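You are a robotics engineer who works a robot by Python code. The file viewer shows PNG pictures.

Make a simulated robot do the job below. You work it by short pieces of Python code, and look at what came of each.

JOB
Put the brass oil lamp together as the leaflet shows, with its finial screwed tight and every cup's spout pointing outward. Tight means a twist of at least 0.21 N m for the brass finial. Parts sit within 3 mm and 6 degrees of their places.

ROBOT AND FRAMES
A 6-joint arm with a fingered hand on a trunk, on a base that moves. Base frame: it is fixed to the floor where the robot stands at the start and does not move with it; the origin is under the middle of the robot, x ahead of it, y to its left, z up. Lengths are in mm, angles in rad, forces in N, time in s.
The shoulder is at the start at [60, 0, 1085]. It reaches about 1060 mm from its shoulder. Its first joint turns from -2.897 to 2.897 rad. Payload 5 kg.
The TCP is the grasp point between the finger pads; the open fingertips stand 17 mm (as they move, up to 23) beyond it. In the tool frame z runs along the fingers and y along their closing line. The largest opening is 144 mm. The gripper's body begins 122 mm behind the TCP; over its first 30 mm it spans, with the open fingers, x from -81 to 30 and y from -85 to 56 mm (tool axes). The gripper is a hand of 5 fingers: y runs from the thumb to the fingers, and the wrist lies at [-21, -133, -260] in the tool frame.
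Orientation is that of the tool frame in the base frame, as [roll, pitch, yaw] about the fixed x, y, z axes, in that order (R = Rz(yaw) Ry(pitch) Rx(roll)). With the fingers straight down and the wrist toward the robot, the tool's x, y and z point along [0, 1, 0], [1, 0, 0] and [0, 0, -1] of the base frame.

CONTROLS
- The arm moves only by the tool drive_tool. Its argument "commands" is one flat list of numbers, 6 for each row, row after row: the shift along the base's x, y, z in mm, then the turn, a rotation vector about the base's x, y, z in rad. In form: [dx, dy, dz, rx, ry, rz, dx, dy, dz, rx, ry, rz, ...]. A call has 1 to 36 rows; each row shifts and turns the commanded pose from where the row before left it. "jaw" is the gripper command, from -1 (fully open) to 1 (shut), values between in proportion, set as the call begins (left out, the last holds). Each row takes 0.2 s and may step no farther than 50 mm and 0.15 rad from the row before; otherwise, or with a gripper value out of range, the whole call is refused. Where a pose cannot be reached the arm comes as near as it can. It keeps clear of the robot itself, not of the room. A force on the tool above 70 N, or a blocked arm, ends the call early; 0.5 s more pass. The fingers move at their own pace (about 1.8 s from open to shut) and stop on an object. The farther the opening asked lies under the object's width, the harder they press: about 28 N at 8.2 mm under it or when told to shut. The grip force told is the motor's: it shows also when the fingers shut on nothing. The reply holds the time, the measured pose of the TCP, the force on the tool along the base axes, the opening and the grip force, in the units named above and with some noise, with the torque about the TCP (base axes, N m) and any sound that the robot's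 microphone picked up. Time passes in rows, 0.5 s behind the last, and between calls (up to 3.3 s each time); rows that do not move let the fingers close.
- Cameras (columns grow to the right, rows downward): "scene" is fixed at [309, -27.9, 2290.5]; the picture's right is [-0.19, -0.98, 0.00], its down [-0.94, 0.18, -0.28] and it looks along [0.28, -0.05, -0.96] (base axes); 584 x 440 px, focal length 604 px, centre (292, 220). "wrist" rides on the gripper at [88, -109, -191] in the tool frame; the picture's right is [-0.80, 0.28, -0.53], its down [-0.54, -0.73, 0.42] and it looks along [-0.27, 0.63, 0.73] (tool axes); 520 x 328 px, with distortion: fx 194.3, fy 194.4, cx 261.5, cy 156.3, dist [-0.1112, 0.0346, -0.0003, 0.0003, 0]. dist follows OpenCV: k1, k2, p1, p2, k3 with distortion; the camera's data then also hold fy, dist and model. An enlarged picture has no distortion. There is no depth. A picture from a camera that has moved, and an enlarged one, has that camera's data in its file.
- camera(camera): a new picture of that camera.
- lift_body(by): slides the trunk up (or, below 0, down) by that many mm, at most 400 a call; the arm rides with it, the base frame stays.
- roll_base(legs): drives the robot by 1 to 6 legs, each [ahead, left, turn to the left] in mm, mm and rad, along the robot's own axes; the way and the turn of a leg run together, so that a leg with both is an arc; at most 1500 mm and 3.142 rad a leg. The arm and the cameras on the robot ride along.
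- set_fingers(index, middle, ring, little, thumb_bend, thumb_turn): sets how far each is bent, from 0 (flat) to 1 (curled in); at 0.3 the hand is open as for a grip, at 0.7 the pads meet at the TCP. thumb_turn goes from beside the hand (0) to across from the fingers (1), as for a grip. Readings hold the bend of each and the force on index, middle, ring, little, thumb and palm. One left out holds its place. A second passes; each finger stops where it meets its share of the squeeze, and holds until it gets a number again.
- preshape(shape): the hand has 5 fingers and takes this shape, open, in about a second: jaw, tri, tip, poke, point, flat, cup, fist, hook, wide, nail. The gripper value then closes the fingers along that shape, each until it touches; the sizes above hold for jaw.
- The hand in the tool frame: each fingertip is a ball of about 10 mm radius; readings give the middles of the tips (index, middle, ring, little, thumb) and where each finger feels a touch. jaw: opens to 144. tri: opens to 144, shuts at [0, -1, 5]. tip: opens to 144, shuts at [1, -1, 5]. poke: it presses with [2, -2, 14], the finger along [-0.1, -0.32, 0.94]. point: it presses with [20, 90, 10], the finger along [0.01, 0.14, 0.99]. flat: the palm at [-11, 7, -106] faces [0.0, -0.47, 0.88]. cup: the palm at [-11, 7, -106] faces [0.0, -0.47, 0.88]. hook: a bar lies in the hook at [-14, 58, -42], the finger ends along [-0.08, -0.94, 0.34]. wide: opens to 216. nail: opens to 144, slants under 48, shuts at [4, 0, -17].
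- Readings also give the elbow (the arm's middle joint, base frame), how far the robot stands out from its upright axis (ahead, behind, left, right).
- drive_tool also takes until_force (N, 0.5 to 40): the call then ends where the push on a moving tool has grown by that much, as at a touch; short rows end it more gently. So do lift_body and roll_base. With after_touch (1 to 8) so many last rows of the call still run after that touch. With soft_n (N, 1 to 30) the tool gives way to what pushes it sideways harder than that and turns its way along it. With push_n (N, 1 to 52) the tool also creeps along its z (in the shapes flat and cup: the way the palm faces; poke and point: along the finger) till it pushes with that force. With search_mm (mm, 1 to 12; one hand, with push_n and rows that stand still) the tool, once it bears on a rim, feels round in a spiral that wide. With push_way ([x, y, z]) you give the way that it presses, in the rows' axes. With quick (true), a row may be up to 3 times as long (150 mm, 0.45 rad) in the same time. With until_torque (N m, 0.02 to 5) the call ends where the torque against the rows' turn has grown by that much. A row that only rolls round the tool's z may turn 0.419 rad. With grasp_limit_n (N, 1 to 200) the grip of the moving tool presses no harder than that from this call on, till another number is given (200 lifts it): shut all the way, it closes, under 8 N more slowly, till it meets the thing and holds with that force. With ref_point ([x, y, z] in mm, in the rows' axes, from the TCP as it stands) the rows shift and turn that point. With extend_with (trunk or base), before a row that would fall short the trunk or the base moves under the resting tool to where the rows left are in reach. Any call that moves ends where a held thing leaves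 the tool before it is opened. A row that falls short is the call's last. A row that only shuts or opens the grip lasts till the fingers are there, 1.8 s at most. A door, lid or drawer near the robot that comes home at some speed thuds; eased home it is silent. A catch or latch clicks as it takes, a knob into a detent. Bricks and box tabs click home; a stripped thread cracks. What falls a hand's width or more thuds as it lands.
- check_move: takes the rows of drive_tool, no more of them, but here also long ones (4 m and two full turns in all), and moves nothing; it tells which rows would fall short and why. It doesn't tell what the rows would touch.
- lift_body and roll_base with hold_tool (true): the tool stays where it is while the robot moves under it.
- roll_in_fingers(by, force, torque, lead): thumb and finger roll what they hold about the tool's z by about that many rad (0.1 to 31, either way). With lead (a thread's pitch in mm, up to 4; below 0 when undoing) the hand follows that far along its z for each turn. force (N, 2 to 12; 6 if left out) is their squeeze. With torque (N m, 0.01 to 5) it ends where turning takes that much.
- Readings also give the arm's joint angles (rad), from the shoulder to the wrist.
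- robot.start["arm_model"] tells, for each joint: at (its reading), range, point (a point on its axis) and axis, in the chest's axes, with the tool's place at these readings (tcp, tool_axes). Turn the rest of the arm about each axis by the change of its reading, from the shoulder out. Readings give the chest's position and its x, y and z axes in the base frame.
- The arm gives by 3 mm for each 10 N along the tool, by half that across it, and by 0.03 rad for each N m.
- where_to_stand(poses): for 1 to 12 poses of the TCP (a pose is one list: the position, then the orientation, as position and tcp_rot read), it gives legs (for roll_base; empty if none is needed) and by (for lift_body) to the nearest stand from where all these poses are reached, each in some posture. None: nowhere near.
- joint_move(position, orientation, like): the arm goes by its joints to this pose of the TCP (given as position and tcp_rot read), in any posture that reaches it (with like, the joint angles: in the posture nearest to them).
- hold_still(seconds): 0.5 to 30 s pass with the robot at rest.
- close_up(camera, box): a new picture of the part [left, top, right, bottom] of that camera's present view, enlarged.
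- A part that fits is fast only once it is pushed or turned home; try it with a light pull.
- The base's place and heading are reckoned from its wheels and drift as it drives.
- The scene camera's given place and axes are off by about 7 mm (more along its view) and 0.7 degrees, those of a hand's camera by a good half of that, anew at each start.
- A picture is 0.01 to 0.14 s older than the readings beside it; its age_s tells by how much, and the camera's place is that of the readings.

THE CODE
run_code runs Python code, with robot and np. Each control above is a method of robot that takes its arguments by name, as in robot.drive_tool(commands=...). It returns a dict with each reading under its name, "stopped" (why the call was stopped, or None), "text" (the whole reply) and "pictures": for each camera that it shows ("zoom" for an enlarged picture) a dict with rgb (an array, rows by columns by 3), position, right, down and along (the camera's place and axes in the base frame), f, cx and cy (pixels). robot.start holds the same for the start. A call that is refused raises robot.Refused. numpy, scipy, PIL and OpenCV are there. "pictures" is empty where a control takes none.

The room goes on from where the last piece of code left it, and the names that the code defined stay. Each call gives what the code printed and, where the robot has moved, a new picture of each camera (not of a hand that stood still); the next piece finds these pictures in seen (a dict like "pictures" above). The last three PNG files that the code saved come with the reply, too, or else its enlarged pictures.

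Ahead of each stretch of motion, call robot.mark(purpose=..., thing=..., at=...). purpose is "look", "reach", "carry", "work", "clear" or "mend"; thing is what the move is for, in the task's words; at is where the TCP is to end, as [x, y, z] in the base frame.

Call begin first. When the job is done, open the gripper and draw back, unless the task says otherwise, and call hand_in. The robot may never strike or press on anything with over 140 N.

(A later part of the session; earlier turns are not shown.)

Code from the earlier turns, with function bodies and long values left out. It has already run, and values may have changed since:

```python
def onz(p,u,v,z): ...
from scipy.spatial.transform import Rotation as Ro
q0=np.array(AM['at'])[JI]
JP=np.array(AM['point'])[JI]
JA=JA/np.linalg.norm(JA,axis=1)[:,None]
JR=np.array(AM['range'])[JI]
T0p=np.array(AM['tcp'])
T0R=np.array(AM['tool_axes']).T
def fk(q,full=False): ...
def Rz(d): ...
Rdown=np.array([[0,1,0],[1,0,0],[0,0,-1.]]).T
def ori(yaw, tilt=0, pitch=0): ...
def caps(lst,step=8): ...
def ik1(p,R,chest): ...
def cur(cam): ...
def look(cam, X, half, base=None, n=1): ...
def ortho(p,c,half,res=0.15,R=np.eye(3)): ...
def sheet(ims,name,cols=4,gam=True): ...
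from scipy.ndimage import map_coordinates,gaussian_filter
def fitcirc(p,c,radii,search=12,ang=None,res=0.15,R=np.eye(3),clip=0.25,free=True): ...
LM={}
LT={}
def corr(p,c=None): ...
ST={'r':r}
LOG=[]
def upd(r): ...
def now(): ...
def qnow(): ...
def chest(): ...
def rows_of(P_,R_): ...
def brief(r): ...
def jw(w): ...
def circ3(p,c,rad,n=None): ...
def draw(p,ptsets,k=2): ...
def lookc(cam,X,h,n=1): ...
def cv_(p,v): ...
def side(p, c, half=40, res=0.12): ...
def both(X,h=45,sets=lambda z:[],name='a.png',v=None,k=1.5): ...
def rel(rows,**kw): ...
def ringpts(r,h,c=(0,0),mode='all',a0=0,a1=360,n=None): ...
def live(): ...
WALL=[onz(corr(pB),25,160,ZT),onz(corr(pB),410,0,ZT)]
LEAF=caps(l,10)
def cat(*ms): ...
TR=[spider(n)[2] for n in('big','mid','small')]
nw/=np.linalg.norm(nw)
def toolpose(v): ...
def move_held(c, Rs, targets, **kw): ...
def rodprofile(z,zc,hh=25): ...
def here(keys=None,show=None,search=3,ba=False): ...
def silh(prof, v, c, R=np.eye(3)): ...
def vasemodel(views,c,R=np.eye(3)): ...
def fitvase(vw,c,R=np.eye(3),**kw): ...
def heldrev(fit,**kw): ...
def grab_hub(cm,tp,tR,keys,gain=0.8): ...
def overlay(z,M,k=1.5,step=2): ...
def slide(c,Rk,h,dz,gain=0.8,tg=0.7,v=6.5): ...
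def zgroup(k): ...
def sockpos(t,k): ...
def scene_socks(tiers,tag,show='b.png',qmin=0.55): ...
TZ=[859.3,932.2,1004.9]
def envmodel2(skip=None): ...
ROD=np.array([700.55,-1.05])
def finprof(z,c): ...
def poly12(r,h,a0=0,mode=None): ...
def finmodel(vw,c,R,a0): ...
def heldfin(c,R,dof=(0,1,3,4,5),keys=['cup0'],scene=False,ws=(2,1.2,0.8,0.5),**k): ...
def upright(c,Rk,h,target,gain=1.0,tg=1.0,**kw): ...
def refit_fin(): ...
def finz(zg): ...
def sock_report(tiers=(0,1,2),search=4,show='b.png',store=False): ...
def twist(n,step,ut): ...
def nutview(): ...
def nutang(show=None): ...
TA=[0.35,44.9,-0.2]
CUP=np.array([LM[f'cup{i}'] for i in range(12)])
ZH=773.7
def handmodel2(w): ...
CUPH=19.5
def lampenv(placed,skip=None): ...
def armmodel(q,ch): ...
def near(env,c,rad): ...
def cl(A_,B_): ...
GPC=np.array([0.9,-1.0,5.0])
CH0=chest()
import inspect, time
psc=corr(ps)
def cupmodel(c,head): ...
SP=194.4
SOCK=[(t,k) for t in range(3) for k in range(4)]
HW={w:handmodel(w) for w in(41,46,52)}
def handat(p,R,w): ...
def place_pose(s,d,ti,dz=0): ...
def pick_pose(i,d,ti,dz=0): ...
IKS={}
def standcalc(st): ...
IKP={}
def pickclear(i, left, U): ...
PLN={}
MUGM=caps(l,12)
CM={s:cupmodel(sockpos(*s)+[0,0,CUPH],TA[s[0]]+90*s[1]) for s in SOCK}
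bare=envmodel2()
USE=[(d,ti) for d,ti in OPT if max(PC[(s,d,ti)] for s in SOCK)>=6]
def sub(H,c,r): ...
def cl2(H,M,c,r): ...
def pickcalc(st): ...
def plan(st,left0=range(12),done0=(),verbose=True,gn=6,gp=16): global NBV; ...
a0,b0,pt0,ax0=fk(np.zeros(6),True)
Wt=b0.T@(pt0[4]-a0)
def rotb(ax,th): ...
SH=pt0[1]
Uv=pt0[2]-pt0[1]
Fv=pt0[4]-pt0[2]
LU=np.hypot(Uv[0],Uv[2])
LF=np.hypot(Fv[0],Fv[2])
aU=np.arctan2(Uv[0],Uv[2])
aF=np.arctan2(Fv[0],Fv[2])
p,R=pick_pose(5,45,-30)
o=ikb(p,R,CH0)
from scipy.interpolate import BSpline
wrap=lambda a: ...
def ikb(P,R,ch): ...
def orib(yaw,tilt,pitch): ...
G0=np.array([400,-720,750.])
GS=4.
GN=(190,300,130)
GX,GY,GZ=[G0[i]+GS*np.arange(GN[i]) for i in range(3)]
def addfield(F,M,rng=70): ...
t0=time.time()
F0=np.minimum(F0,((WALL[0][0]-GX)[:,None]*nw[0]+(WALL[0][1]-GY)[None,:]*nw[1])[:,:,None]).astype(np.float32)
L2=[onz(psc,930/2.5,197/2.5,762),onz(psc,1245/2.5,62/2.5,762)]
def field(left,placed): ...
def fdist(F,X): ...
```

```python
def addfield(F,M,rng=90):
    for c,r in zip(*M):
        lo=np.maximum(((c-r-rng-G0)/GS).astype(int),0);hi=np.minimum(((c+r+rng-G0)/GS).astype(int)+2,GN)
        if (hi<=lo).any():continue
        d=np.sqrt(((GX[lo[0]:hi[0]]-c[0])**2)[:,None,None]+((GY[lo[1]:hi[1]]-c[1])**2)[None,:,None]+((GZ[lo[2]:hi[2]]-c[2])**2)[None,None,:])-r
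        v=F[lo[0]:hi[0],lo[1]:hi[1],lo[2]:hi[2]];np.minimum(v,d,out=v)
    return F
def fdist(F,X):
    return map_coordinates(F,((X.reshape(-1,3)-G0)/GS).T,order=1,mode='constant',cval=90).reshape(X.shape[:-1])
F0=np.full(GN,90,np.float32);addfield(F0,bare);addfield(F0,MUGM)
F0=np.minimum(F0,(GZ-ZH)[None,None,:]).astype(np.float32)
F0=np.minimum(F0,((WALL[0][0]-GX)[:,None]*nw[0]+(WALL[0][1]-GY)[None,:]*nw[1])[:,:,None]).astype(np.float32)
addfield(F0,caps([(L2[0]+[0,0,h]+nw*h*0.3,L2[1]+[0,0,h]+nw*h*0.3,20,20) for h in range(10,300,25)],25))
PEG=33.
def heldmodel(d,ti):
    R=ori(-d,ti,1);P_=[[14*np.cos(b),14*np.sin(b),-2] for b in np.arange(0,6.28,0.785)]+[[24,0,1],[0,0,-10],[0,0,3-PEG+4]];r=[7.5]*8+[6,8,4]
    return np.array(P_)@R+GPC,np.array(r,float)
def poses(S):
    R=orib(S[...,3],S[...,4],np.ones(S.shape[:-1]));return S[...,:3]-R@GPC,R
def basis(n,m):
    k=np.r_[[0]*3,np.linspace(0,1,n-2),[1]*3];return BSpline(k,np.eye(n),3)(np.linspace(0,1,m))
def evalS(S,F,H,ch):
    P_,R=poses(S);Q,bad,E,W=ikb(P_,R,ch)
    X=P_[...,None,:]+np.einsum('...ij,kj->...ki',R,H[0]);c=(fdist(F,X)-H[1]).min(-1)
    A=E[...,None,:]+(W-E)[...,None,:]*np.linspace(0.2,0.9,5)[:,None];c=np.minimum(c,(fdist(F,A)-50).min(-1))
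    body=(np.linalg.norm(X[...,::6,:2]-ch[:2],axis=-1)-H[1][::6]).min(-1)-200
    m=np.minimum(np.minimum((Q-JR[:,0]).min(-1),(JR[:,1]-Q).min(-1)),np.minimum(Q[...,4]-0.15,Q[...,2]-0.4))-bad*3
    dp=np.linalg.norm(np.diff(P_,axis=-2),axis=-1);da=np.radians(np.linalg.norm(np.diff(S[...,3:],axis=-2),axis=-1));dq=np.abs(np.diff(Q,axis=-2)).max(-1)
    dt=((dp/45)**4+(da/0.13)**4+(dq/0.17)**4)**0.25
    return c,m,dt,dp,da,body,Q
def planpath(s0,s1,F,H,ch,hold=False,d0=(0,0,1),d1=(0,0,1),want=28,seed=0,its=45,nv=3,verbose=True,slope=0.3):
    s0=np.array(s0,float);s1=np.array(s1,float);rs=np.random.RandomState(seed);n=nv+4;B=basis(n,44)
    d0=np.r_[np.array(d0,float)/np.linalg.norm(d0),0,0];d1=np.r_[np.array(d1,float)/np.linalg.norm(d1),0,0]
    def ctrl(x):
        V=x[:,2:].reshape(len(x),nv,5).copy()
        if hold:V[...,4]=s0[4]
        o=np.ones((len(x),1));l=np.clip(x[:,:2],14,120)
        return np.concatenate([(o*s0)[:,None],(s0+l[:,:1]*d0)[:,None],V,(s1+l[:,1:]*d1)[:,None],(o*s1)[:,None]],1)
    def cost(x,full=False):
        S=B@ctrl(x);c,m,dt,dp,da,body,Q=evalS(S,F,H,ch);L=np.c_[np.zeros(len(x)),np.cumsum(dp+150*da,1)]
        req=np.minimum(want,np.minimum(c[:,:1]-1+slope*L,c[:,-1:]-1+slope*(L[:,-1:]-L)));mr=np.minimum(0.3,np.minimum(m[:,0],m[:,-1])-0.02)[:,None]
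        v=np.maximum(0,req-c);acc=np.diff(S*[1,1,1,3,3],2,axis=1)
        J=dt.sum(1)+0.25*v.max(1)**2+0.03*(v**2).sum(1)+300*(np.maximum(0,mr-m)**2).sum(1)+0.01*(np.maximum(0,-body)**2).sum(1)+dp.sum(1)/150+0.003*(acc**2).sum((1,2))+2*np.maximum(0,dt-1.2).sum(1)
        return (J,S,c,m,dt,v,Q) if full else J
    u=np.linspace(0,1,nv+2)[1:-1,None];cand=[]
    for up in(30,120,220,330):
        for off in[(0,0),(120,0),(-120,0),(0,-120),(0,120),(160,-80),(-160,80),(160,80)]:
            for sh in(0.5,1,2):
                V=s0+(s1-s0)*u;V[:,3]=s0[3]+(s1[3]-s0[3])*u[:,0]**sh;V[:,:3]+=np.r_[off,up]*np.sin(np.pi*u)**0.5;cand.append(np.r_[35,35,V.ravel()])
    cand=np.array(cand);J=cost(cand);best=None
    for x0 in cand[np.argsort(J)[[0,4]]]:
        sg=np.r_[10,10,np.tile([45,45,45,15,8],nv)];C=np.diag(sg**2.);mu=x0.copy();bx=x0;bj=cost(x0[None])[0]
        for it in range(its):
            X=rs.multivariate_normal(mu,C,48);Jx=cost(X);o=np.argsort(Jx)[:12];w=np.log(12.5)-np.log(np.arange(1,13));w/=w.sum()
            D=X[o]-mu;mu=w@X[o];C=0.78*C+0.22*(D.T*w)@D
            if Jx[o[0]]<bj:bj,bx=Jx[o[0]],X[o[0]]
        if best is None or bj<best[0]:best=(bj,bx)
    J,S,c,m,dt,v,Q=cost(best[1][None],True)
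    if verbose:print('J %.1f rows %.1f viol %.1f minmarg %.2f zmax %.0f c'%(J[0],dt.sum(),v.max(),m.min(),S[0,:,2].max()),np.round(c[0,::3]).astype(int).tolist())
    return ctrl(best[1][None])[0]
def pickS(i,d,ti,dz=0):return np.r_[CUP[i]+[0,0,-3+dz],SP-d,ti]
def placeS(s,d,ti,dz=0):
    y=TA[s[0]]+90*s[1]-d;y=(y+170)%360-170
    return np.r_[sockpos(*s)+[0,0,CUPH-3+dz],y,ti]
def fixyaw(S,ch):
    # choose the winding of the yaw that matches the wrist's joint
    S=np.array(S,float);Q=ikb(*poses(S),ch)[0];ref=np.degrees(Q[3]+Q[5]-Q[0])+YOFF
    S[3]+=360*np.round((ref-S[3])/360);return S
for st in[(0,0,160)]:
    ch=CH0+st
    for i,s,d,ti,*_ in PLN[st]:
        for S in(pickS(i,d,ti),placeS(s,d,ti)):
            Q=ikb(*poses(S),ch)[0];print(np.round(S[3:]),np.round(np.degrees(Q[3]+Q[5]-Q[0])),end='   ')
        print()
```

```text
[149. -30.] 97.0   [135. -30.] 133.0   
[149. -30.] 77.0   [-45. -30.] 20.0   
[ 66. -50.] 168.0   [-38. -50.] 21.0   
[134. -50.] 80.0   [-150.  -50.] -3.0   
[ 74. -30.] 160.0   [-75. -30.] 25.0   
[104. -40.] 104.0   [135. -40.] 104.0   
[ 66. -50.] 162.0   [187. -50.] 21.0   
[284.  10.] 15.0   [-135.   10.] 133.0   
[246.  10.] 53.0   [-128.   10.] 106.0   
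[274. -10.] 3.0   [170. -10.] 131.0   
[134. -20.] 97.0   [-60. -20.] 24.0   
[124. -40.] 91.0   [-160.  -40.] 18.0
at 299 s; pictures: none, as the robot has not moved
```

```python
def bestwind(s0,s1,ch):
    out=[]
    for k in(-1,0,1):
        s=np.array(s1,float);s[3]+=360*k
        if abs(s[3]-s0[3])>330:continue
        S=s0+(s-s0)*np.linspace(0,1,40)[:,None];S[:,2]+=80*np.sin(np.linspace(0,np.pi,40));Q=ikb(*poses(S),ch)[0];out.append((np.abs(np.diff(Q,axis=0)).max(1).sum()+abs(s[3]-s0[3])/100,s))
    return min(out,key=lambda a:a[0])[1]
def tryplan(st,seq,n0=0,n1=12,its=30):
    ch=CH0+np.array(st);left=set(range(12));placed=[];prev=None
    for n,(i,s,d,ti,*_) in enumerate(seq):
        if n0<=n<n1:
            if prev is not None:
                a=prev;b=bestwind(a,pickS(i,d,ti,25),ch);print('reach',i,np.round(a[3]),np.round(b[3]),end=' ');planpath(a,b,field(left,placed),HW[46],ch,its=its)
            a=pickS(i,d,ti,20);b=bestwind(a,placeS(s,d,ti,20),ch);print('carry',i,s,np.round(a[3]),np.round(b[3]),end=' ')
            planpath(a,b,field(left-{i},placed),cat(HW[41],heldmodel(d,ti)),ch,True,its=its)
        left.discard(i);placed.append(s);prev=placeS(s,d,ti,20)
t0=time.time();tryplan((0,0,160),PLN[(0,0,160)],0,5);print(time.time()-t0)
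```

```text
carry 0 (0, 2) 149.0 135.0 J 11.5 rows 8.9 viol 0.1 minmarg 0.22 zmax 903 c [8, 25, 27, 29, 31, 35, 35, 35, 35, 29, 32, 33, 17, 7, 5]
reach 5 135.0 149.0 J 11.0 rows 8.6 viol 0.3 minmarg 0.20 zmax 908 c [6, 9, 17, 23, 31, 35, 33, 35, 35, 35, 35, 35, 35, 26, 17]
carry 5 (0, 0) 149.0 315.0 J 24.8 rows 22.7 viol 0.1 minmarg 0.68 zmax 904 c [8, 22, 26, 30, 35, 35, 35, 35, 35, 35, 34, 33, 27, 15, 5]
reach 1 -45.0 -294.0 J 38.6 rows 36.1 viol 0.1 minmarg 0.35 zmax 925 c [6, 15, 30, 32, 35, 35, 35, 35, 35, 35, 35, 35, 35, 29, 18]
carry 1 (0, 1) 66.0 322.0 J 43.2 rows 37.5 viol 0.0 minmarg 0.34 zmax 1042 c [8, 27, 32, 35, 35, 35, 32, 35, 32, 35, 35, 32, 34, 29, 9]
reach 4 -38.0 -226.0 J 32.6 rows 27.4 viol 0.0 minmarg 0.50 zmax 1009 c [11, 22, 34, 30, 35, 35, 35, 33, 35, 35, 35, 35, 35, 29, 18]
carry 4 (0, 3) 134.0 210.0 J 12.0 rows 11.0 viol 0.0 minmarg 0.40 zmax 903 c [8, 18, 27, 29, 32, 30, 29, 31, 33, 31, 27, 21, 15, 10, 5]
reach 6 -150.0 -286.0 J 20.9 rows 19.2 viol 0.0 minmarg 0.30 zmax 919 c [12, 19, 26, 33, 35, 35, 34, 34, 35, 35, 35, 35, 35, 25, 17]
carry 6 (1, 0) 74.0 285.0 J 33.4 rows 29.9 viol 0.0 minmarg 0.30 zmax 982 c [8, 23, 35, 35, 35, 35, 35, 35, 35, 32, 35, 35, 29, 15, 7]
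74.75760793685913
at 299 s; pictures: none, as the robot has not moved
```

```python
for r in LOG:
    if r.get('shape')=='tip' and 33<r['width']<56:
        f=np.array(r['fingertips']);print(r['time_s'],r['width'],r['grip_force'],r['finger forces'][0],r['finger forces'][4],f[0],f[4],'mid',(f[0]+f[4])/2,'dz %.1f dx %.1f'%(f[0,2]-f[4,2],f[0,0]-f[4,0]),r.get('touch'))
```

```text
11.9 36.8 7.1 1.0 0.2 [ 0.4 26.7  6.4] [  0.1 -34.    3.9] mid [ 0.25 -3.65  5.15] dz 2.5 dx 0.3 [[0.6, 18.2, 6.5], None, None, None, None]
12.8 35.6 13.8 12.6 12.9 [ 1.5 24.5  6.2] [ -0.2 -32.1   3.6] mid [ 0.65 -3.8   4.9 ] dz 2.6 dx 1.7 [[2.1, 17.2, 6.4], None, None, None, [-0.8, -24.3, 4.3]]
16.3 33.1 14.1 12.2 12.1 [-0.3 25.   5.7] [  0.1 -31.3   4.1] mid [-0.1  -3.15  4.9 ] dz 1.6 dx -0.4 [[1.6, 19.0, 6.1], None, None, None, [-0.6, -23.3, 3.7]]
20.9 33.4 14.1 12.6 12.6 [-0.3 25.   5.7] [  0.1 -31.3   4.1] mid [-0.1  -3.15  4.9 ] dz 1.6 dx -0.4 [[1.0, 19.3, 5.9], None, None, None, [-1.0, -23.2, 4.5]]
26.0 33.4 14.2 12.6 12.6 [-0.3 25.   5.7] [  0.1 -31.3   4.1] mid [-0.1  -3.15  4.9 ] dz 1.6 dx -0.4 [[0.8, 18.1, 5.7], None, None, None, [-1.1, -23.4, 4.0]]
30.9 33.7 13.9 13.3 13.4 [-0.3 25.   5.7] [  0.1 -31.3   4.1] mid [-0.1  -3.15  4.9 ] dz 1.6 dx -0.4 [[1.5, 18.5, 6.3], None, None, None, [-0.6, -23.3, 3.8]]
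32.6 55.4 0.0 0.1 0.0 [ 0.  38.7  6.3] [ -0.1 -39.5   4. ] mid [-0.05 -0.4   5.15] dz 2.3 dx 0.1 None
37.5 55.4 0.0 0.0 0.1 [ 0.  38.7  6.3] [ -0.1 -39.5   4. ] mid [-0.05 -0.4   5.15] dz 2.3 dx 0.1 None
39.7 49.5 0.0 0.0 0.3 [ 0.5 34.   4.9] [  0.3 -35.6   4.4] mid [ 0.4  -0.8   4.65] dz 0.5 dx 0.2 [None, None, None, None, [-8.2, -37.7, 17.1]]
65.0 49.4 0.0 0.0 0.0 [ 0.5 35.   5.5] [ -0.3 -37.    5. ] mid [ 0.1  -1.    5.25] dz 0.5 dx 0.8 None
70.8 54.6 0.1 0.0 0.0 [-0.1 37.6  5.5] [  0.4 -40.1   5.4] mid [ 0.15 -1.25  5.45] dz 0.1 dx -0.5 None
89.6 47.5 0.1 0.1 0.0 [ 0.2 35.1  6.2] [ -0.2 -37.    3.8] mid [ 0.   -0.95  5.  ] dz 2.4 dx 0.4 None
94.5 47.5 0.1 0.0 0.0 [ 0.2 35.1  6.2] [ -0.2 -37.    3.8] mid [ 0.   -0.95  5.  ] dz 2.4 dx 0.4 None
96.4 47.7 0.1 0.1 0.6 [ 0.2 35.1  6.2] [ -0.2 -37.    3.8] mid [ 0.   -0.95  5.  ] dz 2.4 dx 0.4 [None, None, None, None, [-7.7, -38.8, 17.1]]
116.3 47.9 0.0 0.0 0.0 [-0.1 35.5  6.1] [ -0.1 -36.7   4.5] mid [-0.1 -0.6  5.3] dz 1.6 dx 0.0 None
117.8 47.9 0.2 0.0 0.0 [-0.1 35.5  6.1] [ -0.1 -36.7   4.5] mid [-0.1 -0.6  5.3] dz 1.6 dx 0.0 None
122.1 49.2 0.0 0.0 0.0 [-0.2 36.   6.5] [ -0.5 -37.4   5.2] mid [-0.35 -0.7   5.85] dz 1.3 dx 0.3 None
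123.7 49.2 0.0 0.0 0.1 [-0.2 36.   6.5] [ -0.5 -37.4   5.2] mid [-0.35 -0.7   5.85] dz 1.3 dx 0.3 None
140.6 50.8 0.1 0.0 0.0 [-0.3 36.4  6.6] [  0.2 -37.7   5.1] mid [-0.05 -0.65  5.85] dz 1.5 dx -0.5 None
146.0 50.1 0.0 0.0 0.1 [-0.3 36.4  6.6] [  0.5 -36.8   5.2] mid [ 0.1 -0.2  5.9] dz 1.4 dx -0.8 None
148.1 52.8 0.0 0.0 0.4 [-0.3 36.4  6.6] [  0.9 -36.6   3.4] mid [ 0.3 -0.1  5. ] dz 3.2 dx -1.2 [None, None, None, None, [-8.1, -40.5, 15.7]]
165.3 51.3 0.0 0.1 0.1 [-0.2 35.   5.3] [ -0.5 -37.2   3.2] mid [-0.35 -1.1   4.25] dz 2.1 dx 0.3 None
171.4 40.7 15.0 12.4 12.8 [ 0.3 29.6  5.9] [ -1.1 -30.9   3.9] mid [-0.4  -0.65  4.9 ] dz 2.0 dx 1.4 [[1.4, 22.9, 5.5], None, None, None, [-2.6, -20.4, 3.8]]
175.7 40.1 14.5 12.5 12.5 [ 0.3 29.6  5.9] [ -0.7 -29.4   3.7] mid [-0.2  0.1  4.8] dz 2.2 dx 1.0 [[0.5, 23.9, 5.6], None, None, None, [-1.1, -21.1, 3.8]]
179.2 40.0 15.1 12.6 12.8 [ 0.3 29.6  5.9] [ -0.7 -29.4   3.7] mid [-0.2  0.1  4.8] dz 2.2 dx 1.0 [[1.3, 23.4, 5.8], None, None, None, [-0.8, -21.3, 3.7]]
185.2 43.3 0.1 0.1 0.0 [-0.7 30.4  4.4] [  0.3 -32.5   4.2] mid [-0.2  -1.05  4.3 ] dz 0.2 dx -1.0 None
186.9 43.3 0.0 0.1 0.1 [-0.7 30.4  4.4] [  0.3 -32.5   4.2] mid [-0.2  -1.05  4.3 ] dz 0.2 dx -1.0 None
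289.6 41.7 0.0 0.1 0.1 [ 1.2 30.6  6.7] [ -0.6 -30.6   4.3] mid [0.3 0.  5.5] dz 2.4 dx 1.8 None
292.0 41.7 0.0 0.0 0.0 [ 1.2 30.6  6.7] [ -0.6 -30.6   4.3] mid [0.3 0.  5.5] dz 2.4 dx 1.8 None
293.9 42.2 0.0 0.0 1.4 [ 1.2 30.6  6.7] [ -0.3 -32.9   3. ] mid [ 0.45 -1.15  4.85] dz 3.7 dx 1.5 [None, None, None, None, [-0.6, -23.8, 4.7]]
299.1 42.7 0.1 0.0 3.4 [ 1.2 30.6  6.7] [  0.4 -32.    3.9] mid [ 0.8 -0.7  5.3] dz 2.8 dx 0.8 [None, None, None, None, [-0.4, -22.4, 4.4]]
at 299 s; pictures: none, as the robot has not moved
```

```python
GPC=np.array([0.2,-0.2,5.1]);PIT=1.5
def poses(S):
    S=np.asarray(S,float);R=orib(S[...,3],S[...,4],np.full(S.shape[:-1],PIT));return S[...,:3]-R@GPC,R
th=np.arange(-180,180,3.);prof=[]
for i in(2,3,6,7,11):
    zs=lookc('scene',CUP[i],36,6);im=ortho(zs,CUP[i],34,0.05,Rz(SP)).astype(float).sum(-1);im=gaussian_filter(im,2)
    rr=np.arange(15,32,0.02);m=34/0.05-0.5
    V=map_coordinates(im,[m-np.outer(np.cos(np.radians(th)),rr)/0.05,m-np.outer(np.sin(np.radians(th)),rr)/0.05],order=1);G_=np.gradient(V,axis=1)
    g0=20.5+8*np.exp(-(th/16)**2);o=[]
    for j in range(len(th)):
        w=np.abs(rr-g0[j])<1.6;ro=rr[w][G_[j][w].argmin()];w=(rr>ro-(3.2 if abs(th[j])>30 else 5))&(rr<ro-1.2);o.append((ro,rr[w][G_[j][w].argmax()]))
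    prof.append(o)
prof=np.array(prof);pm=np.median(prof,0)
for j in range(60,120):
    if th[j]<=48 or th[j]%30==0:print(th[j],pm[j],pm[(120-j)%120],prof[:,j,0].std().round(2))
```

```text
0.0 [29.64 27.1 ] [29.64 27.1 ] 0.06
3.0 [29.48 25.44] [28.3  27.08] 0.06
6.0 [27.92 24.98] [27.8  24.98] 0.08
9.0 [26.98 24.18] [27.38 23.84] 0.1
12.0 [25.76 23.04] [26.06 22.96] 0.1
15.0 [24.64 22.  ] [24.8 21.8] 0.12
18.0 [23.56 21.02] [23.68 21.02] 0.07
21.0 [22.54 20.18] [22.6  20.02] 0.08
24.0 [21.84 19.52] [21.98 19.54] 0.03
27.0 [21.4  19.08] [21.48 19.08] 0.04
30.0 [21.   18.72] [21.06 18.72] 0.04
33.0 [20.8  18.56] [20.78 18.7 ] 0.07
36.0 [20.66 18.46] [20.7  18.48] 0.05
39.0 [20.6  18.36] [20.64 18.4 ] 0.04
42.0 [20.52 18.32] [20.56 18.42] 0.07
45.0 [20.56 18.38] [20.58 18.4 ] 0.05
48.0 [20.56 18.32] [20.54 18.38] 0.04
60.0 [20.48 18.36] [20.66 18.44] 0.08
90.0 [20.6  18.36] [20.6 18.4] 0.07
120.0 [20.56 18.36] [20.72 18.38] 0.03
150.0 [20.58 18.46] [20.56 18.42] 0.06
at 299 s; pictures: 2689_zoom.png, 2690_zoom.png, 2691_zoom.png
```

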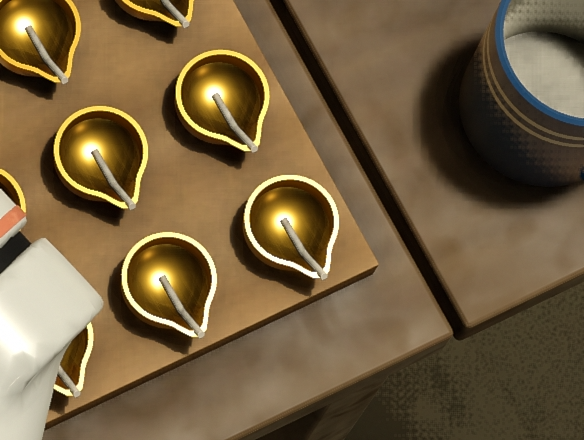

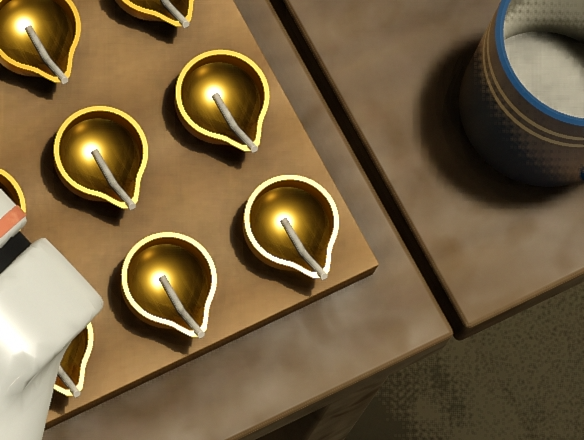

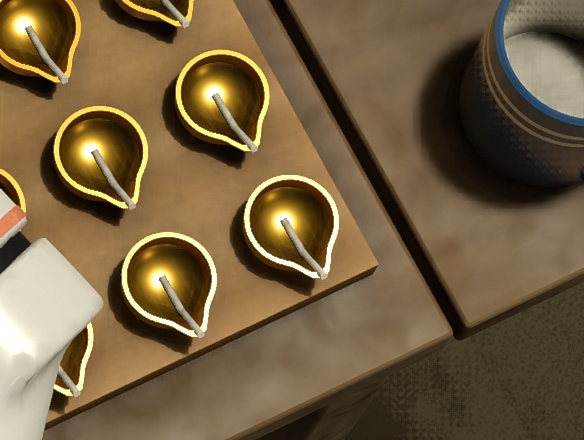

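```python
def cupring(r,h=0.,mode='all',step=3.,skip=5,rise=0.):
    t=np.radians(np.r_[np.arange(skip,36,1.5),np.arange(36,324,step),np.arange(324,360.1-skip,1.5)])
    def f(t):
        e=np.exp(-(wrap(t)/0.32)**2);s=r*(1+0.39*e);return np.c_[s*np.cos(t),s*np.sin(t),h+rise*e]
    P_=f(t);T_=f(t+1e-3)-P_;T_/=np.linalg.norm(T_,axis=1)[:,None];N_=np.c_[T_[:,1],-T_[:,0],0*t]
    return (P_,T_,N_,np.full(len(t),{'all':0,'front':1,'back':2}[mode]))
p0,R0=now();env=envmodel2((2,3))
print([round(cl(handat(p0+[-11,-3,dz],R0,42),env)) for dz in range(0,160,15)])
robot.mark(purpose='clear',thing='small cross',at=[702,-62,1155])
rel([[-5,-1,0],[-6,-2,4]],grasp_limit_n=12)
r=upd(robot.lift_body(by=150));brief(r);print(chest(),qnow())
```

```text
[38, 36, 33, 33, 35, 40, 46, 49, 53, 59, 69]
t 300.0 pos [704.0, -60.9, 1007.6] F [-0.9, -0.5, -0.8] T [-0.01, 0.0, 0.01] w 38.9 grip 0.1 ff 0.0 0.1 tips [1.2, 30.6, 6.7] [-0.4, -29.4, 3.9] stopped None
   ["joints allow a turn about the tool's z of: [4.189, -1.571]"]
t 302.4 pos [703.8, -62.0, 1157.6] F [1.1, 0.8, 0.1] T [-0.03, -0.02, 0.0] w 41.3 grip 0.0 ff 0.0 0.0 tips [1.2, 30.6, 6.7] [0.2, -31.0, 3.3] stopped None
[ 217.   -25.7 1165. ] [ 0.39 -0.35  2.29  0.42  0.87 -0.92]
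at 302 s; pictures: scene, wrist
```

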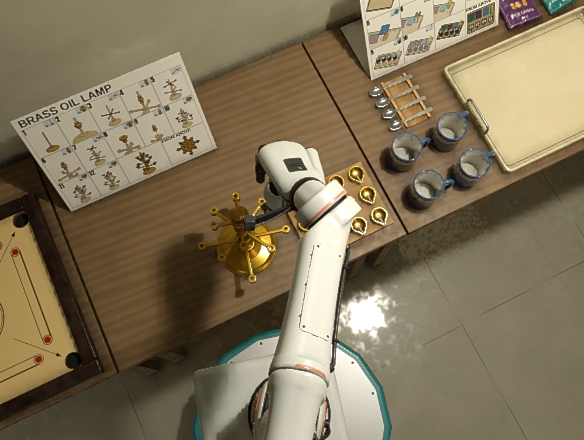

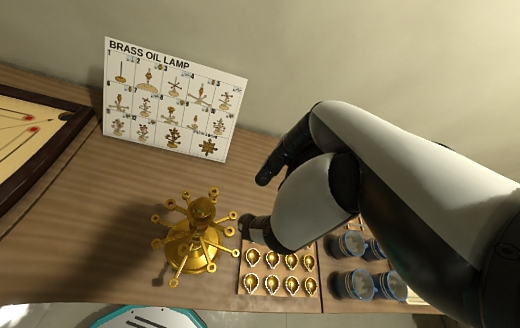

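```python
so=sock_report(show='b.png',store='U')
tp,tR=here([k for k in live() if k[:3]=='cup']+[k for k in live() if k[0]=='U'],show='a.png');print(tp-now()[0])
pwc=corr(cur('wrist'))
for s in SOCK:
    X=sockpos(*s);z=look('wrist',X,18,pwc,3);f=fitcirc(cv_(z,ST['view']),X,[4.35,9.45],3)
    if f:print(s,f['C']-X,f['rad'],'%.2f'%f['q'])
```

```text
(0, 1) [699.32 104.21 859.3 ] ang 0.67 r 105.27 q 0.84
(0, 2) [595.12  -1.37 859.3 ] ang 0.18 r 105.43 q 0.59
(1, 0) [758.98  56.53 932.2 ] ang 44.58 r 82.03 q 0.78
(1, 1) [643.07  56.87 932.2 ] ang 44.79 r 81.60 q 0.83
(1, 2) [642.68 -59.04 932.2 ] ang 45.06 r 81.93 q 0.63
(1, 3) [758.67 -59.39 932.2 ] ang 44.89 r 82.35 q 0.54
(2, 0) [ 759.05   -1.51 1005.5 ] ang -0.45 r 58.50 q 0.83
(2, 1) [ 701.67   57.15 1005.5 ] ang -1.11 r 58.22 q 0.87
(2, 2) [ 643.01   -0.19 1005.5 ] ang -0.86 r 57.55 q 0.78
cup0 [-0.5 -3.3] q0.12 X; cup1 [-2.2 -2.7] q0.09 X; cup2 [-2.2  1.6] q0.03 X; cup3 [-2.7 -0.4] q0.06 X; cup4 [-0.8 -0.4] q0.93; cup5 [-0.6 -0.4] q0.74; cup6 [-0.6 -0.6] q0.67; cup7 [-0.5 -0.6] q0.91; cup8 [-0.8 -0.5] q0.91; cup9 [-0.7 -0.6] q0.91; cup10 [-0.6 -0.5] q0.91; cup11 [-0.6 -0.7] q0.90; U01 [-0.9 -0.3] q0.93; U02 [-0.7 -0.3] q0.78; U10 [-0.7 -0. ] q0.88; U11 [-1.  -0.2] q0.78; U12 [-1.  -0.4] q0.43; U13 [-0.7 -0.3] q0.80; U20 [-0.6 -0.3] q0.87; U21 [-0.7 -0.1] q0.88; U22 [-1.  -0.3] q0.71
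v62 landmarks 17 dev [-0.06 -0.37  0.85  0.12  0.02  0.7 ] cost 10.3
[-0.74 -1.96 -0.4 ]
(0, 0) [-0.72  0.16  0.  ] [4.28 9.13] 0.48
(0, 1) [-0.49  0.19  0.  ] [4.44 9.45] 0.91
(0, 2) [-0.4   0.35  0.  ] [4.55 9.28] 0.79
(0, 3) [-0.22  0.18  0.  ] [4.63 9.  ] 0.49
(1, 0) [ 0.45 -0.25  0.  ] [4.48 9.41] 0.87
(1, 1) [ 0.19 -0.06  0.  ] [4.5  9.47] 0.78
(1, 2) [-0.12 -0.37  0.  ] [4.69 8.93] 0.45
(1, 3) [ 0.41 -0.31  0.  ] [4.49 9.31] 0.80
(2, 0) [ 0.65 -0.32  0.  ] [4.48 9.39] 0.88
(2, 1) [0.88 0.37 0.  ] [4.47 9.46] 0.87
(2, 2) [0.17 0.63 0.  ] [4.48 9.5 ] 0.70
(2, 3) [-0.02 -0.05  0.  ] [4.53 9.29] 0.65
at 302 s; pictures: b.png, a.png
```

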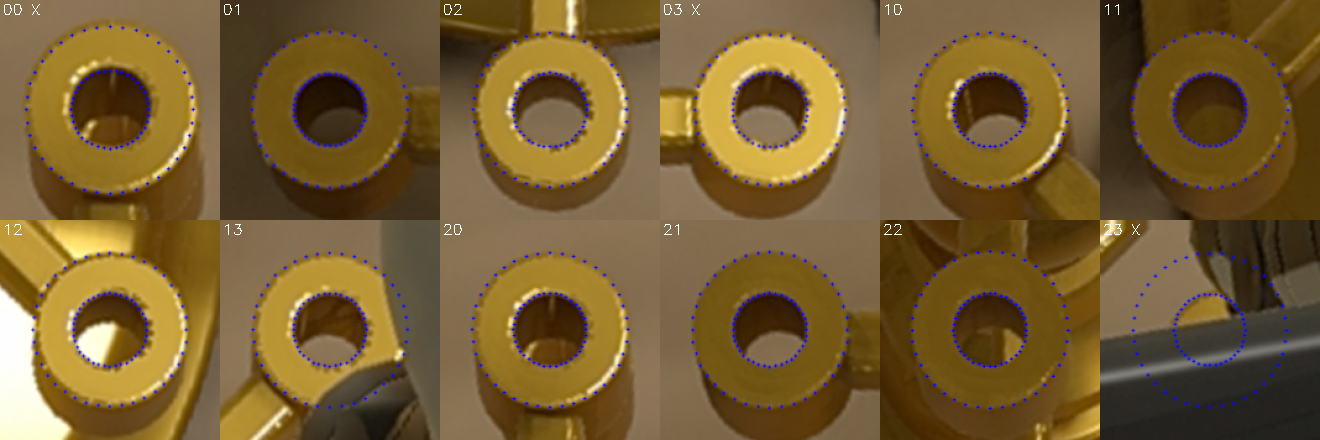

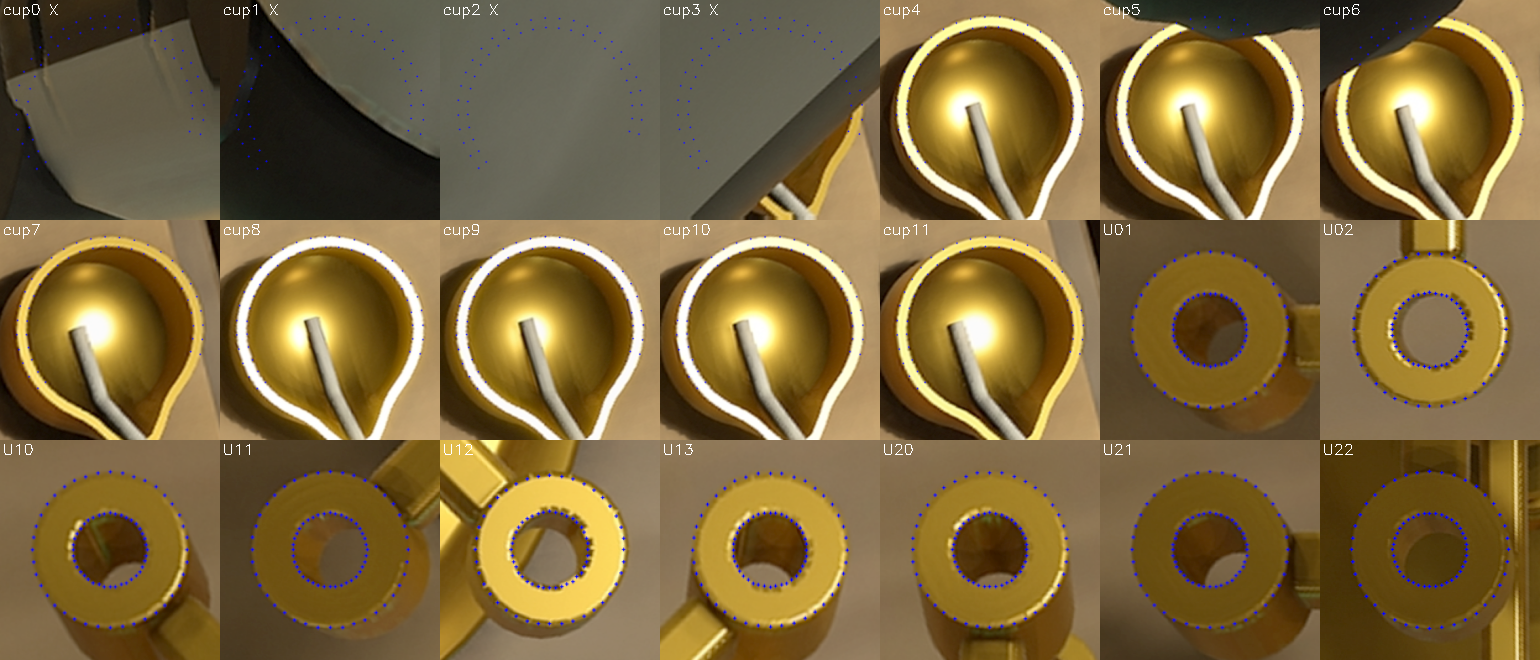

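```python
TOFF=np.array([[-0.45,0.15],[0.3,-0.22],[0.5,0.12]]);TA[:]=[0.4,44.85,-0.68];TR[:]=[105,82,58]
def sockpos(t,k):
    a=np.radians(TA[t]+90*k);return np.r_[ROD+TOFF[t]+TR[t]*np.array([np.cos(a),np.sin(a)]),TZ[t]]
for s in SOCK:
    nm='U%d%d'%s;LM[nm]=sockpos(*s);LT[nm]=([4.45,9.45],None)
CH1=chest();st=(0,1,149.3)
IKS[st]={(s,d,ti):(lambda o:o[0] if o[1]==0 else None)(ikb(*poses(placeS(s,d,ti)),CH1)) for s in SOCK for d,ti in USE}
IKP[st]={(i,d,ti):(lambda o:o[0] if o[1]==0 else None)(ikb(*poses(pickS(i,d,ti)),CH1)) for i in range(12) for d,ti in USE}
PLN[st]=plan(st)
plan(st,gn=8,gp=14);
```

```text
(0, 1, 149.3) cost 21.33
  cup 0 (0, 2) d 45 tilt -30 nb 4 kc 26 pc 8 m 0.75 0.23 [ 0.47  1.08  1.3  -0.11  1.81  2.25] [0.43 0.41 2.33 0.35 1.31 2.38]
  cup 5 (0, 0) d 45 tilt -30 nb 4 kc 42 pc 8 m 0.86 0.81 [ 0.61  1.08  1.31 -0.23  1.85  2.14] [-0.38  0.71  1.75 -1.31  1.3   1.27]
  cup 1 (0, 1) d 128 tilt -50 nb 5 kc 18 pc 18 m 0.37 0.89 [0.67 0.82 2.19 1.71 1.16 1.88] [-0.7   0.85  1.67 -1.36  1.73  1.01]
  cup 4 (0, 3) d 60 tilt -50 nb 6 kc 26 pc 21 m 0.94 0.42 [0.74 1.02 1.62 0.2  1.69 1.92] [ 0.27  1.07  1.22 -0.95  2.44  1.11]
  cup 6 (1, 3) d 120 tilt -30 nb 4 kc 92 pc 11 m 0.33 0.56 [0.83 0.8  1.91 0.93 1.06 2.68] [ 0.17  0.84  1.3  -0.73  2.3   1.68]
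  cup 2 (1, 0) d 128 tilt -50 nb 5 kc 74 pc 12 m 0.52 0.31 [0.75 0.86 2.05 1.57 1.13 2.01] [-0.35  1.04  1.07 -1.54  2.56  0.52]
  cup 3 (1, 1) d -90 tilt 10 nb 30 kc 23 pc 18 m 0.36 0.42 [ 0.38  0.76  1.92 -1.9   0.51  2.53] [-0.5   0.39  2.01 -0.81  1.65  2.58]
  cup 7 (1, 2) d 90 tilt -40 nb 14 kc 25 pc 21 m 0.65 0.40 [0.91 1.07 1.39 0.36 1.59 2.36] [0.6  0.38 2.17 0.2  1.63 2.19]
  cup 10 (2, 2) d -52 tilt 10 nb 7 kc 33 pc 11 m 0.34 0.47 [ 0.28  0.67  2.12 -1.47  0.85  2.66] [-0.41  0.17  2.1  -0.96  1.75  2.35]
  cup 9 (2, 0) d 60 tilt -20 nb 5 kc 73 pc 12 m 0.54 0.70 [ 0.68  0.91  1.6  -0.1   1.58  2.46] [-0.36  0.34  1.87 -1.19  1.51  1.22]
  cup 8 (2, 3) d 80 tilt -40 nb 30 kc 31 pc 23 m 0.59 0.41 [0.85 0.82 1.98 0.44 1.36 2.14] [ 0.27  0.64  1.51 -0.73  2.45  1.5 ]
  cup 11 (2, 1) d -80 tilt -10 nb 30 kc 22 pc 18 m 0.62 0.42 [ 0.4   0.73  1.95 -1.47  0.82  1.92] [-0.06  0.45  1.67 -0.38  2.02  2.58]
(0, 1, 149.3) cost 23.08
  cup 5 (0, 0) d 45 tilt -30 nb 4 kc 42 pc 8 m 0.86 0.81 [ 0.61  1.08  1.31 -0.23  1.85  2.14] [-0.38  0.71  1.75 -1.31  1.3   1.27]
  cup 4 (0, 3) d 70 tilt -50 nb 13 kc 21 pc 29 m 0.81 0.47 [0.77 0.97 1.75 0.38 1.56 1.96] [ 0.33  1.05  1.27 -0.81  2.39  1.23]
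  cup 9 (0, 2) d 45 tilt -30 nb 4 kc 49 pc 8 m 0.89 0.23 [ 0.69  0.99  1.49 -0.24  1.75  2.11] [0.43 0.41 2.33 0.35 1.31 2.38]
  cup 10 (0, 1) d 135 tilt -50 nb 8 kc 99 pc 13 m 0.29 0.97 [1.02 0.81 2.27 1.5  1.22 1.8 ] [-0.67  0.89  1.59 -1.33  1.82  0.98]
  cup 6 (1, 0) d 128 tilt -50 nb 5 kc 77 pc 12 m 0.43 0.31 [0.89 0.84 2.14 1.45 1.19 1.92] [-0.35  1.04  1.07 -1.54  2.56  0.52]
  cup 7 (1, 1) d -90 tilt 10 nb 28 kc 37 pc 18 m 0.24 0.42 [ 0.46  0.69  2.09 -2.18  0.51  2.76] [-0.5   0.39  2.01 -0.81  1.65  2.58]
  cup 8 (1, 2) d 70 tilt -40 nb 30 kc 33 pc 19 m 0.69 0.58 [0.81 0.86 1.88 0.28 1.46 2.12] [ 0.5   0.49  1.98 -0.07  1.82  2.02]
  cup 11 (1, 3) d 80 tilt -30 nb 30 kc 26 pc 15 m 0.61 0.62 [0.92 1.06 1.34 0.04 1.71 2.39] [-0.02  0.84  1.3  -1.07  2.24  1.28]
  cup 2 (2, 3) d -128 tilt 18 nb 8 kc 54 pc 11 m 0.33 0.42 [ 0.57  0.72  2.08  2.51  0.48 -2.53] [ 0.49  0.16  2.15  0.57  1.2  -1.93]
  cup 1 (2, 0) d 52 tilt -20 nb 9 kc 76 pc 9 m 0.55 0.63 [ 0.5   1.13  1.14 -0.21  1.86  2.45] [-0.37  0.29  1.94 -1.21  1.4   1.2 ]
  cup 3 (2, 2) d -60 tilt 0 nb 30 kc 25 pc 14 m 0.92 0.51 [ 0.27  0.92  1.54 -1.19  1.07  1.94] [-0.36  0.18  2.06 -0.95  1.77  2.07]
  cup 0 (2, 1) d -80 tilt -30 nb 30 kc 21 pc 9 m 1.03 0.76 [-0.04  1.01  1.43 -1.17  1.53  1.34] [ 0.1   0.45  1.75 -0.21  2.03  2.24]
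at 302 s; pictures: none, as the robot has not moved
```

```python
from scipy.ndimage import gaussian_filter1d
def Sof(p,R,near_yaw=None):
    y=R[:,1];yaw=np.degrees(np.arctan2(y[1],y[0]));M=Rz(-yaw)@R;ti=np.degrees(np.arctan2(M[2,0],M[1,0]))
    if near_yaw is not None:yaw+=360*np.round((near_yaw-yaw)/360)
    return np.r_[p+R@GPC,yaw,ti]
def timeit(C,ch,v0=10,v1=6,lead=None,k0=0.7,k1=0.42):
    S=basis(len(C),400)@C
    if lead is not None:S=np.vstack([lead+(S[0]-lead)*np.linspace(0,1,20,endpoint=False)[:,None],S])
    P_,R=poses(S);Q=ikb(P_,R,ch)[0]
    dp=np.linalg.norm(np.diff(P_,axis=0),axis=1);da=np.radians(np.linalg.norm(np.diff(S[:,3:],axis=0),axis=1));dq=np.abs(np.diff(Q,axis=0)).max(1)
    u=((dp/47)**6+(da/0.14)**6+(dq/0.18)**6)**(1/6);U=np.cumsum(u)-u/2
    sp=np.minimum(1,np.minimum(v0/47+k0*U,v1/47+k1*(u.sum()-U)));T=np.r_[0,np.cumsum(u/sp)];n=int(np.ceil(T[-1]));ts=np.linspace(0,T[-1],n+1)
    return np.stack([np.interp(ts,T,S[:,j]) for j in range(5)],1)
def rows_for(Sr,off0,off1=None):
    # Sr: states in the landmark frame; off: robot reading minus landmark frame
    P_,R=poses(Sr);p0,R0=now();f=np.linspace(0,1,len(P_))[:,None];off1=off0 if off1 is None else off1
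    e=p0-(P_[0]+off0);P_=P_+off0+(off1-off0)*f+e*(1-f)**2
    rv=Ro.from_matrix(R0@R[0].T).as_rotvec();Rr=Ro.from_rotvec(rv*(1-f)**2)*Ro.from_matrix(R)
    return rows_of(P_,Rr),P_,Rr
def runrows(rows,tail=0,dry=False,**kw):
    if dry:
        for i in range(0,1):print(len(rows),'rows',robot.check_move(commands=[float(x) for x in rows[:36].ravel()])['text'][:400])
        return
    if tail:rows=np.vstack([rows,np.zeros((tail,6))])
    n=int(np.ceil(len(rows)/36));cuts=[0]+([len(rows)] if n==1 else [36*j for j in range(1,n)]+[len(rows)])
    for a,b in zip(cuts[:-1],cuts[1:]):
        r=upd(robot.drive_tool(commands=[float(x) for x in rows[a:b].ravel()],**kw))
        if r['stopped']:break
    brief(r);return r
LEFT=set(range(12));PLACED=[];SEQ=[a[:4] for a in PLN[st]]
i,s,d,ti=SEQ[0]
s0=Sof(*now(),360);s1=pickS(i,d,ti,22);print(s0,s1)
F=field(LEFT,PLACED);C=planpath(s0,s1,F,HW[46],chest(),d0=(0,-1,0),its=60)
Sr=timeit(C,chest());rows,P_,Rr=rows_for(Sr,np.zeros(3),np.array([0.5,1.5,0.5]));print(len(rows));print(np.round(Sr[::3]))
runrows(rows,dry=True);print(ikb(*poses(Sr[::4]),chest())[0])
```

```text
[ 703.68  -60.6  1152.69  359.96   13.69] [ 786.44 -149.1   813.65  149.4   -30.  ]
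J 36.9 rows 33.0 viol 0.0 minmarg 0.28 zmax 1190 c [35, 35, 35, 35, 35, 35, 35, 35, 35, 35, 35, 35, 30, 26, 16]
34
[[ 704.  -61. 1153.  360.   14.]
 [ 697. -101. 1169.  350.    9.]
 [ 689. -136. 1184.  337.    3.]
 [ 685. -166. 1190.  321.   -2.]
 [ 686. -187. 1171.  299.   -8.]
 [ 695. -188. 1124.  276.  -11.]
 [ 706. -180. 1065.  252.  -14.]
 [ 718. -170. 1003.  228.  -17.]
 [ 732. -161.  944.  205.  -20.]
 [ 752. -154.  890.  181.  -24.]
 [ 775. -150.  843.  159.  -28.]
 [ 785. -149.  820.  150.  -30.]]
34 rows every row is in reach
fingertips at the last pose, as now bent (base frame): [[761.0, -133.0, 814.0], [781.0, -173.0, 883.0], [792.0, -163.0, 905.0], [798.0, -155.0, 921.0], [813.0, -164.0, 814.0]]
[[ 0.39 -0.35  2.29  0.43  0.86 -0.93]
 [ 0.38 -0.45  2.28  0.08  0.77 -0.45]
 [ 0.25 -0.45  2.24 -0.53  0.85  0.26]
 [ 0.09 -0.25  2.12 -1.06  1.25  0.87]
 [ 0.05  0.11  1.92 -1.18  1.64  1.23]
 [ 0.11  0.46  1.66 -1.09  1.93  1.46]
 [ 0.23  0.75  1.43 -0.88  2.1   1.69]
 [ 0.37  0.94  1.3  -0.52  2.06  1.99]
 [ 0.46  1.02  1.31 -0.18  1.88  2.22]]
at 302 s; pictures: scene, wrist
```

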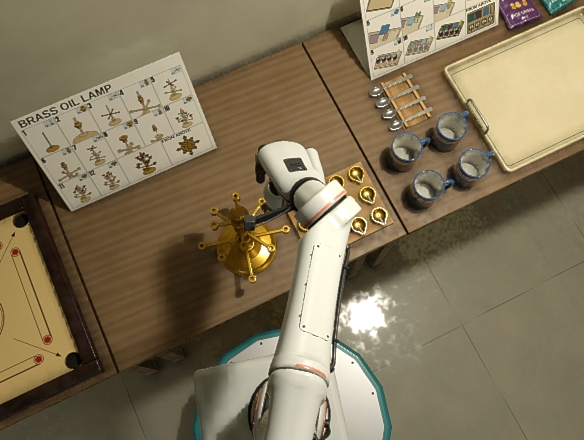

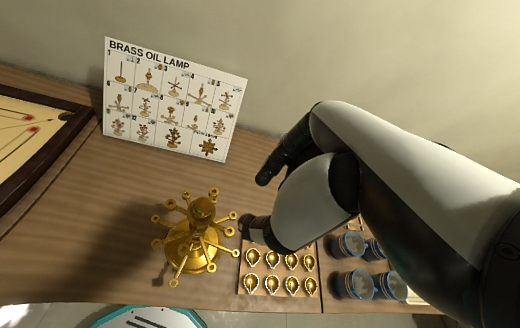

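```python
robot.mark(purpose='reach',thing='cup',at=[float(x) for x in poses(pickS(i,d,ti))[0]])
runrows(rows,tail=2,jaw=jw(46));print(now()[0]-P_[-1],chest())
tp,tR=here(show='b.png');print('off',now()[0]-tp,'S',Sof(tp,tR),'want',s1)
def handpts(tp,tR):return [tp+np.array(ST['r']['fingertips'])[[0,4]]@tR.T]
both(CUP[i]+[0,0,10],60,lambda z:[circ3(z,c,10) for c in handpts(tp,tR)[0]]+[CUP[i]+cupring(20.5,step=10)[0]@Rz(SP).T],v=ST['view'])
```

```text
t 310.2 pos [785.4, -149.6, 818.4] F [0.4, 0.0, 0.0] T [0.03, 0.0, 0.01] w 45.8 grip 0.0 ff 0.0 0.0 tips [0.4, 32.9, 5.4] [0.3, -34.8, 4.3] stopped None
   ['mean force: [0.04, 0.2, -0.11]', "joints allow a turn about the tool's z of: [1.222, -2.269]"]
[-0.26  0.   -0.27] [ 218.5  -28.4 1165.8]
cup0 [-0.3 -1.2] q0.82; cup1 [-0.4 -1.1] q0.83; cup2 [-0.5 -1.1] q0.90; cup3 [-0.5 -1.2] q0.58; cup4 [-0.3 -1.1] q0.74; cup5 [-0.4 -1.1] q0.89; cup6 [-0.5 -1.1] q0.85; cup7 [-0.6 -1.1] q0.60; cup8 [-0.2 -1.1] q0.86; cup9 [-0.4 -1.1] q0.81; cup10 [-0.6 -1.1] q0.84; cup11 [-0.6 -1. ] q0.53
v63 landmarks 12 dev [ 0.38  0.81  0.78  0.96  0.76 -0.54] cost 6.4
off [-0.27  0.33 -1.67] S [ 786.92 -147.92  815.55  149.79  -29.9 ] want [ 786.44 -149.1   813.65  149.4   -30.  ]
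at 310 s; pictures: scene, wrist, b.png, a.png
```

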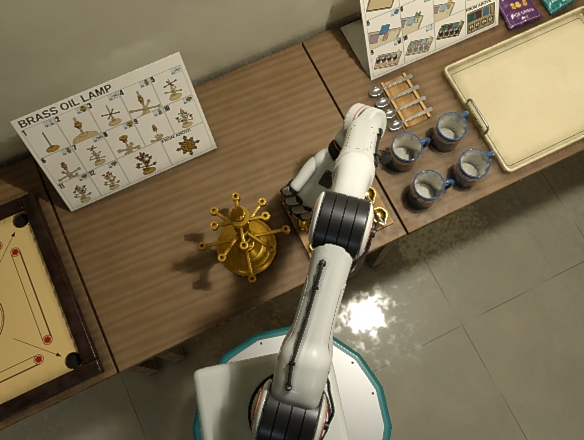

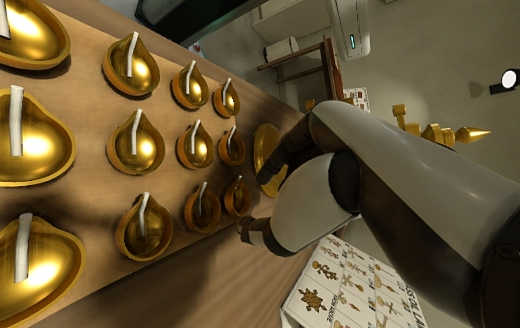

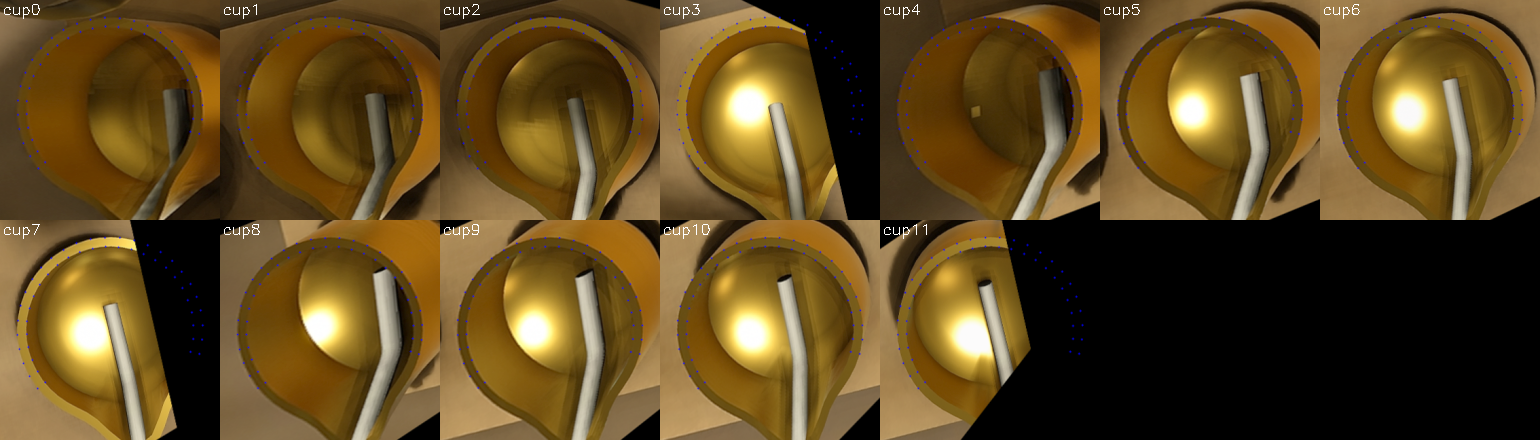

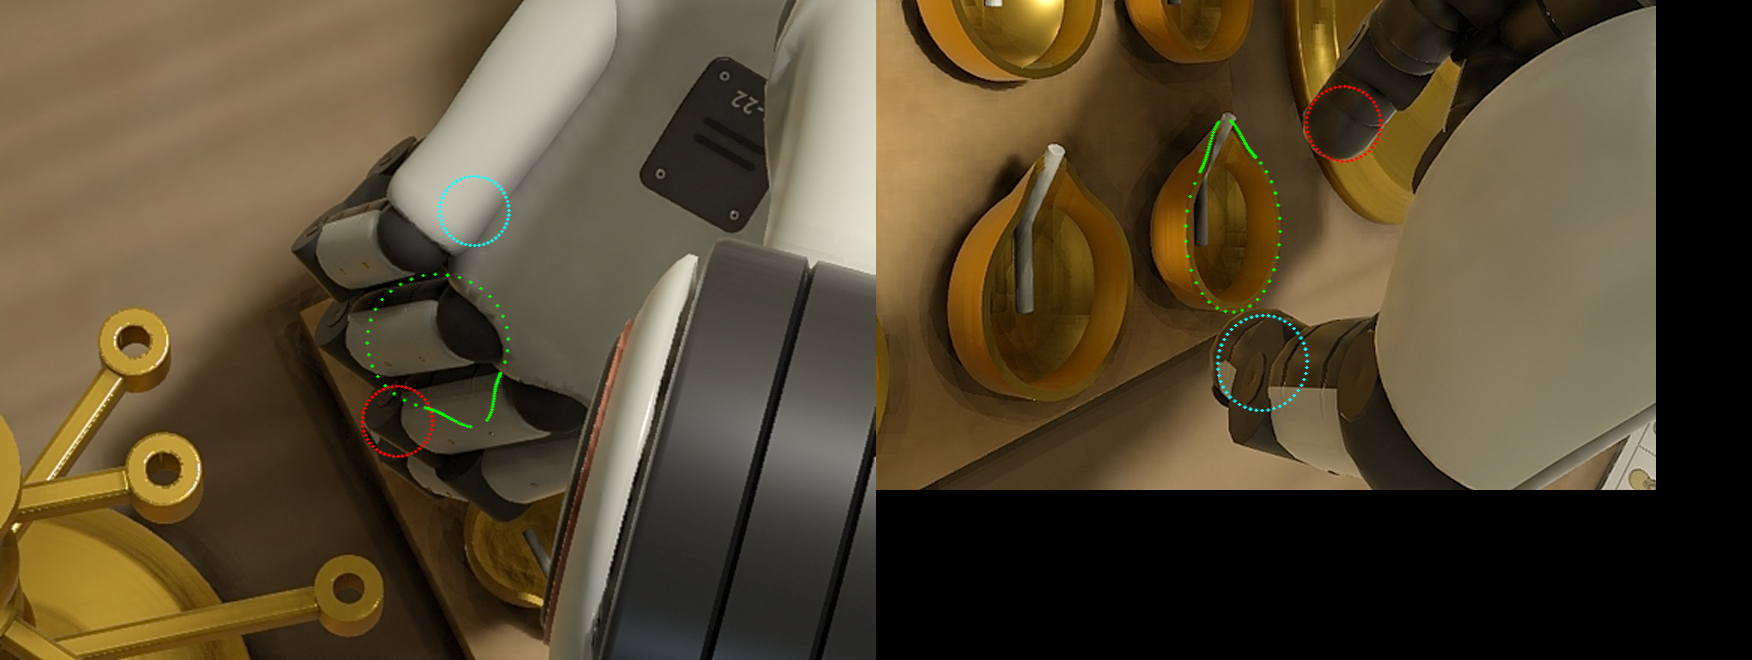

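```python
ims=[]
for j in(1,9):
    z=cv_(look('wrist',CUP[j]-[0,0,6],36,corr(cur('wrist')),4),ST['view']);sv=side(z,CUP[j]-[0,0,6],34,0.1)
    ims.append(draw(sv,[CUP[j]+ringpts(20.5,-h,n=40)[0] for h in(0,6,9,12)],1.3))
    el=np.degrees(np.arcsin(-(CUP[j]-z['position'])[2]/np.linalg.norm(CUP[j]-z['position'])));print(el)
sheet(ims,'a.png',2)
```

```text
45.553846864545484
41.903528092741716
at 310 s; pictures: a.png
```

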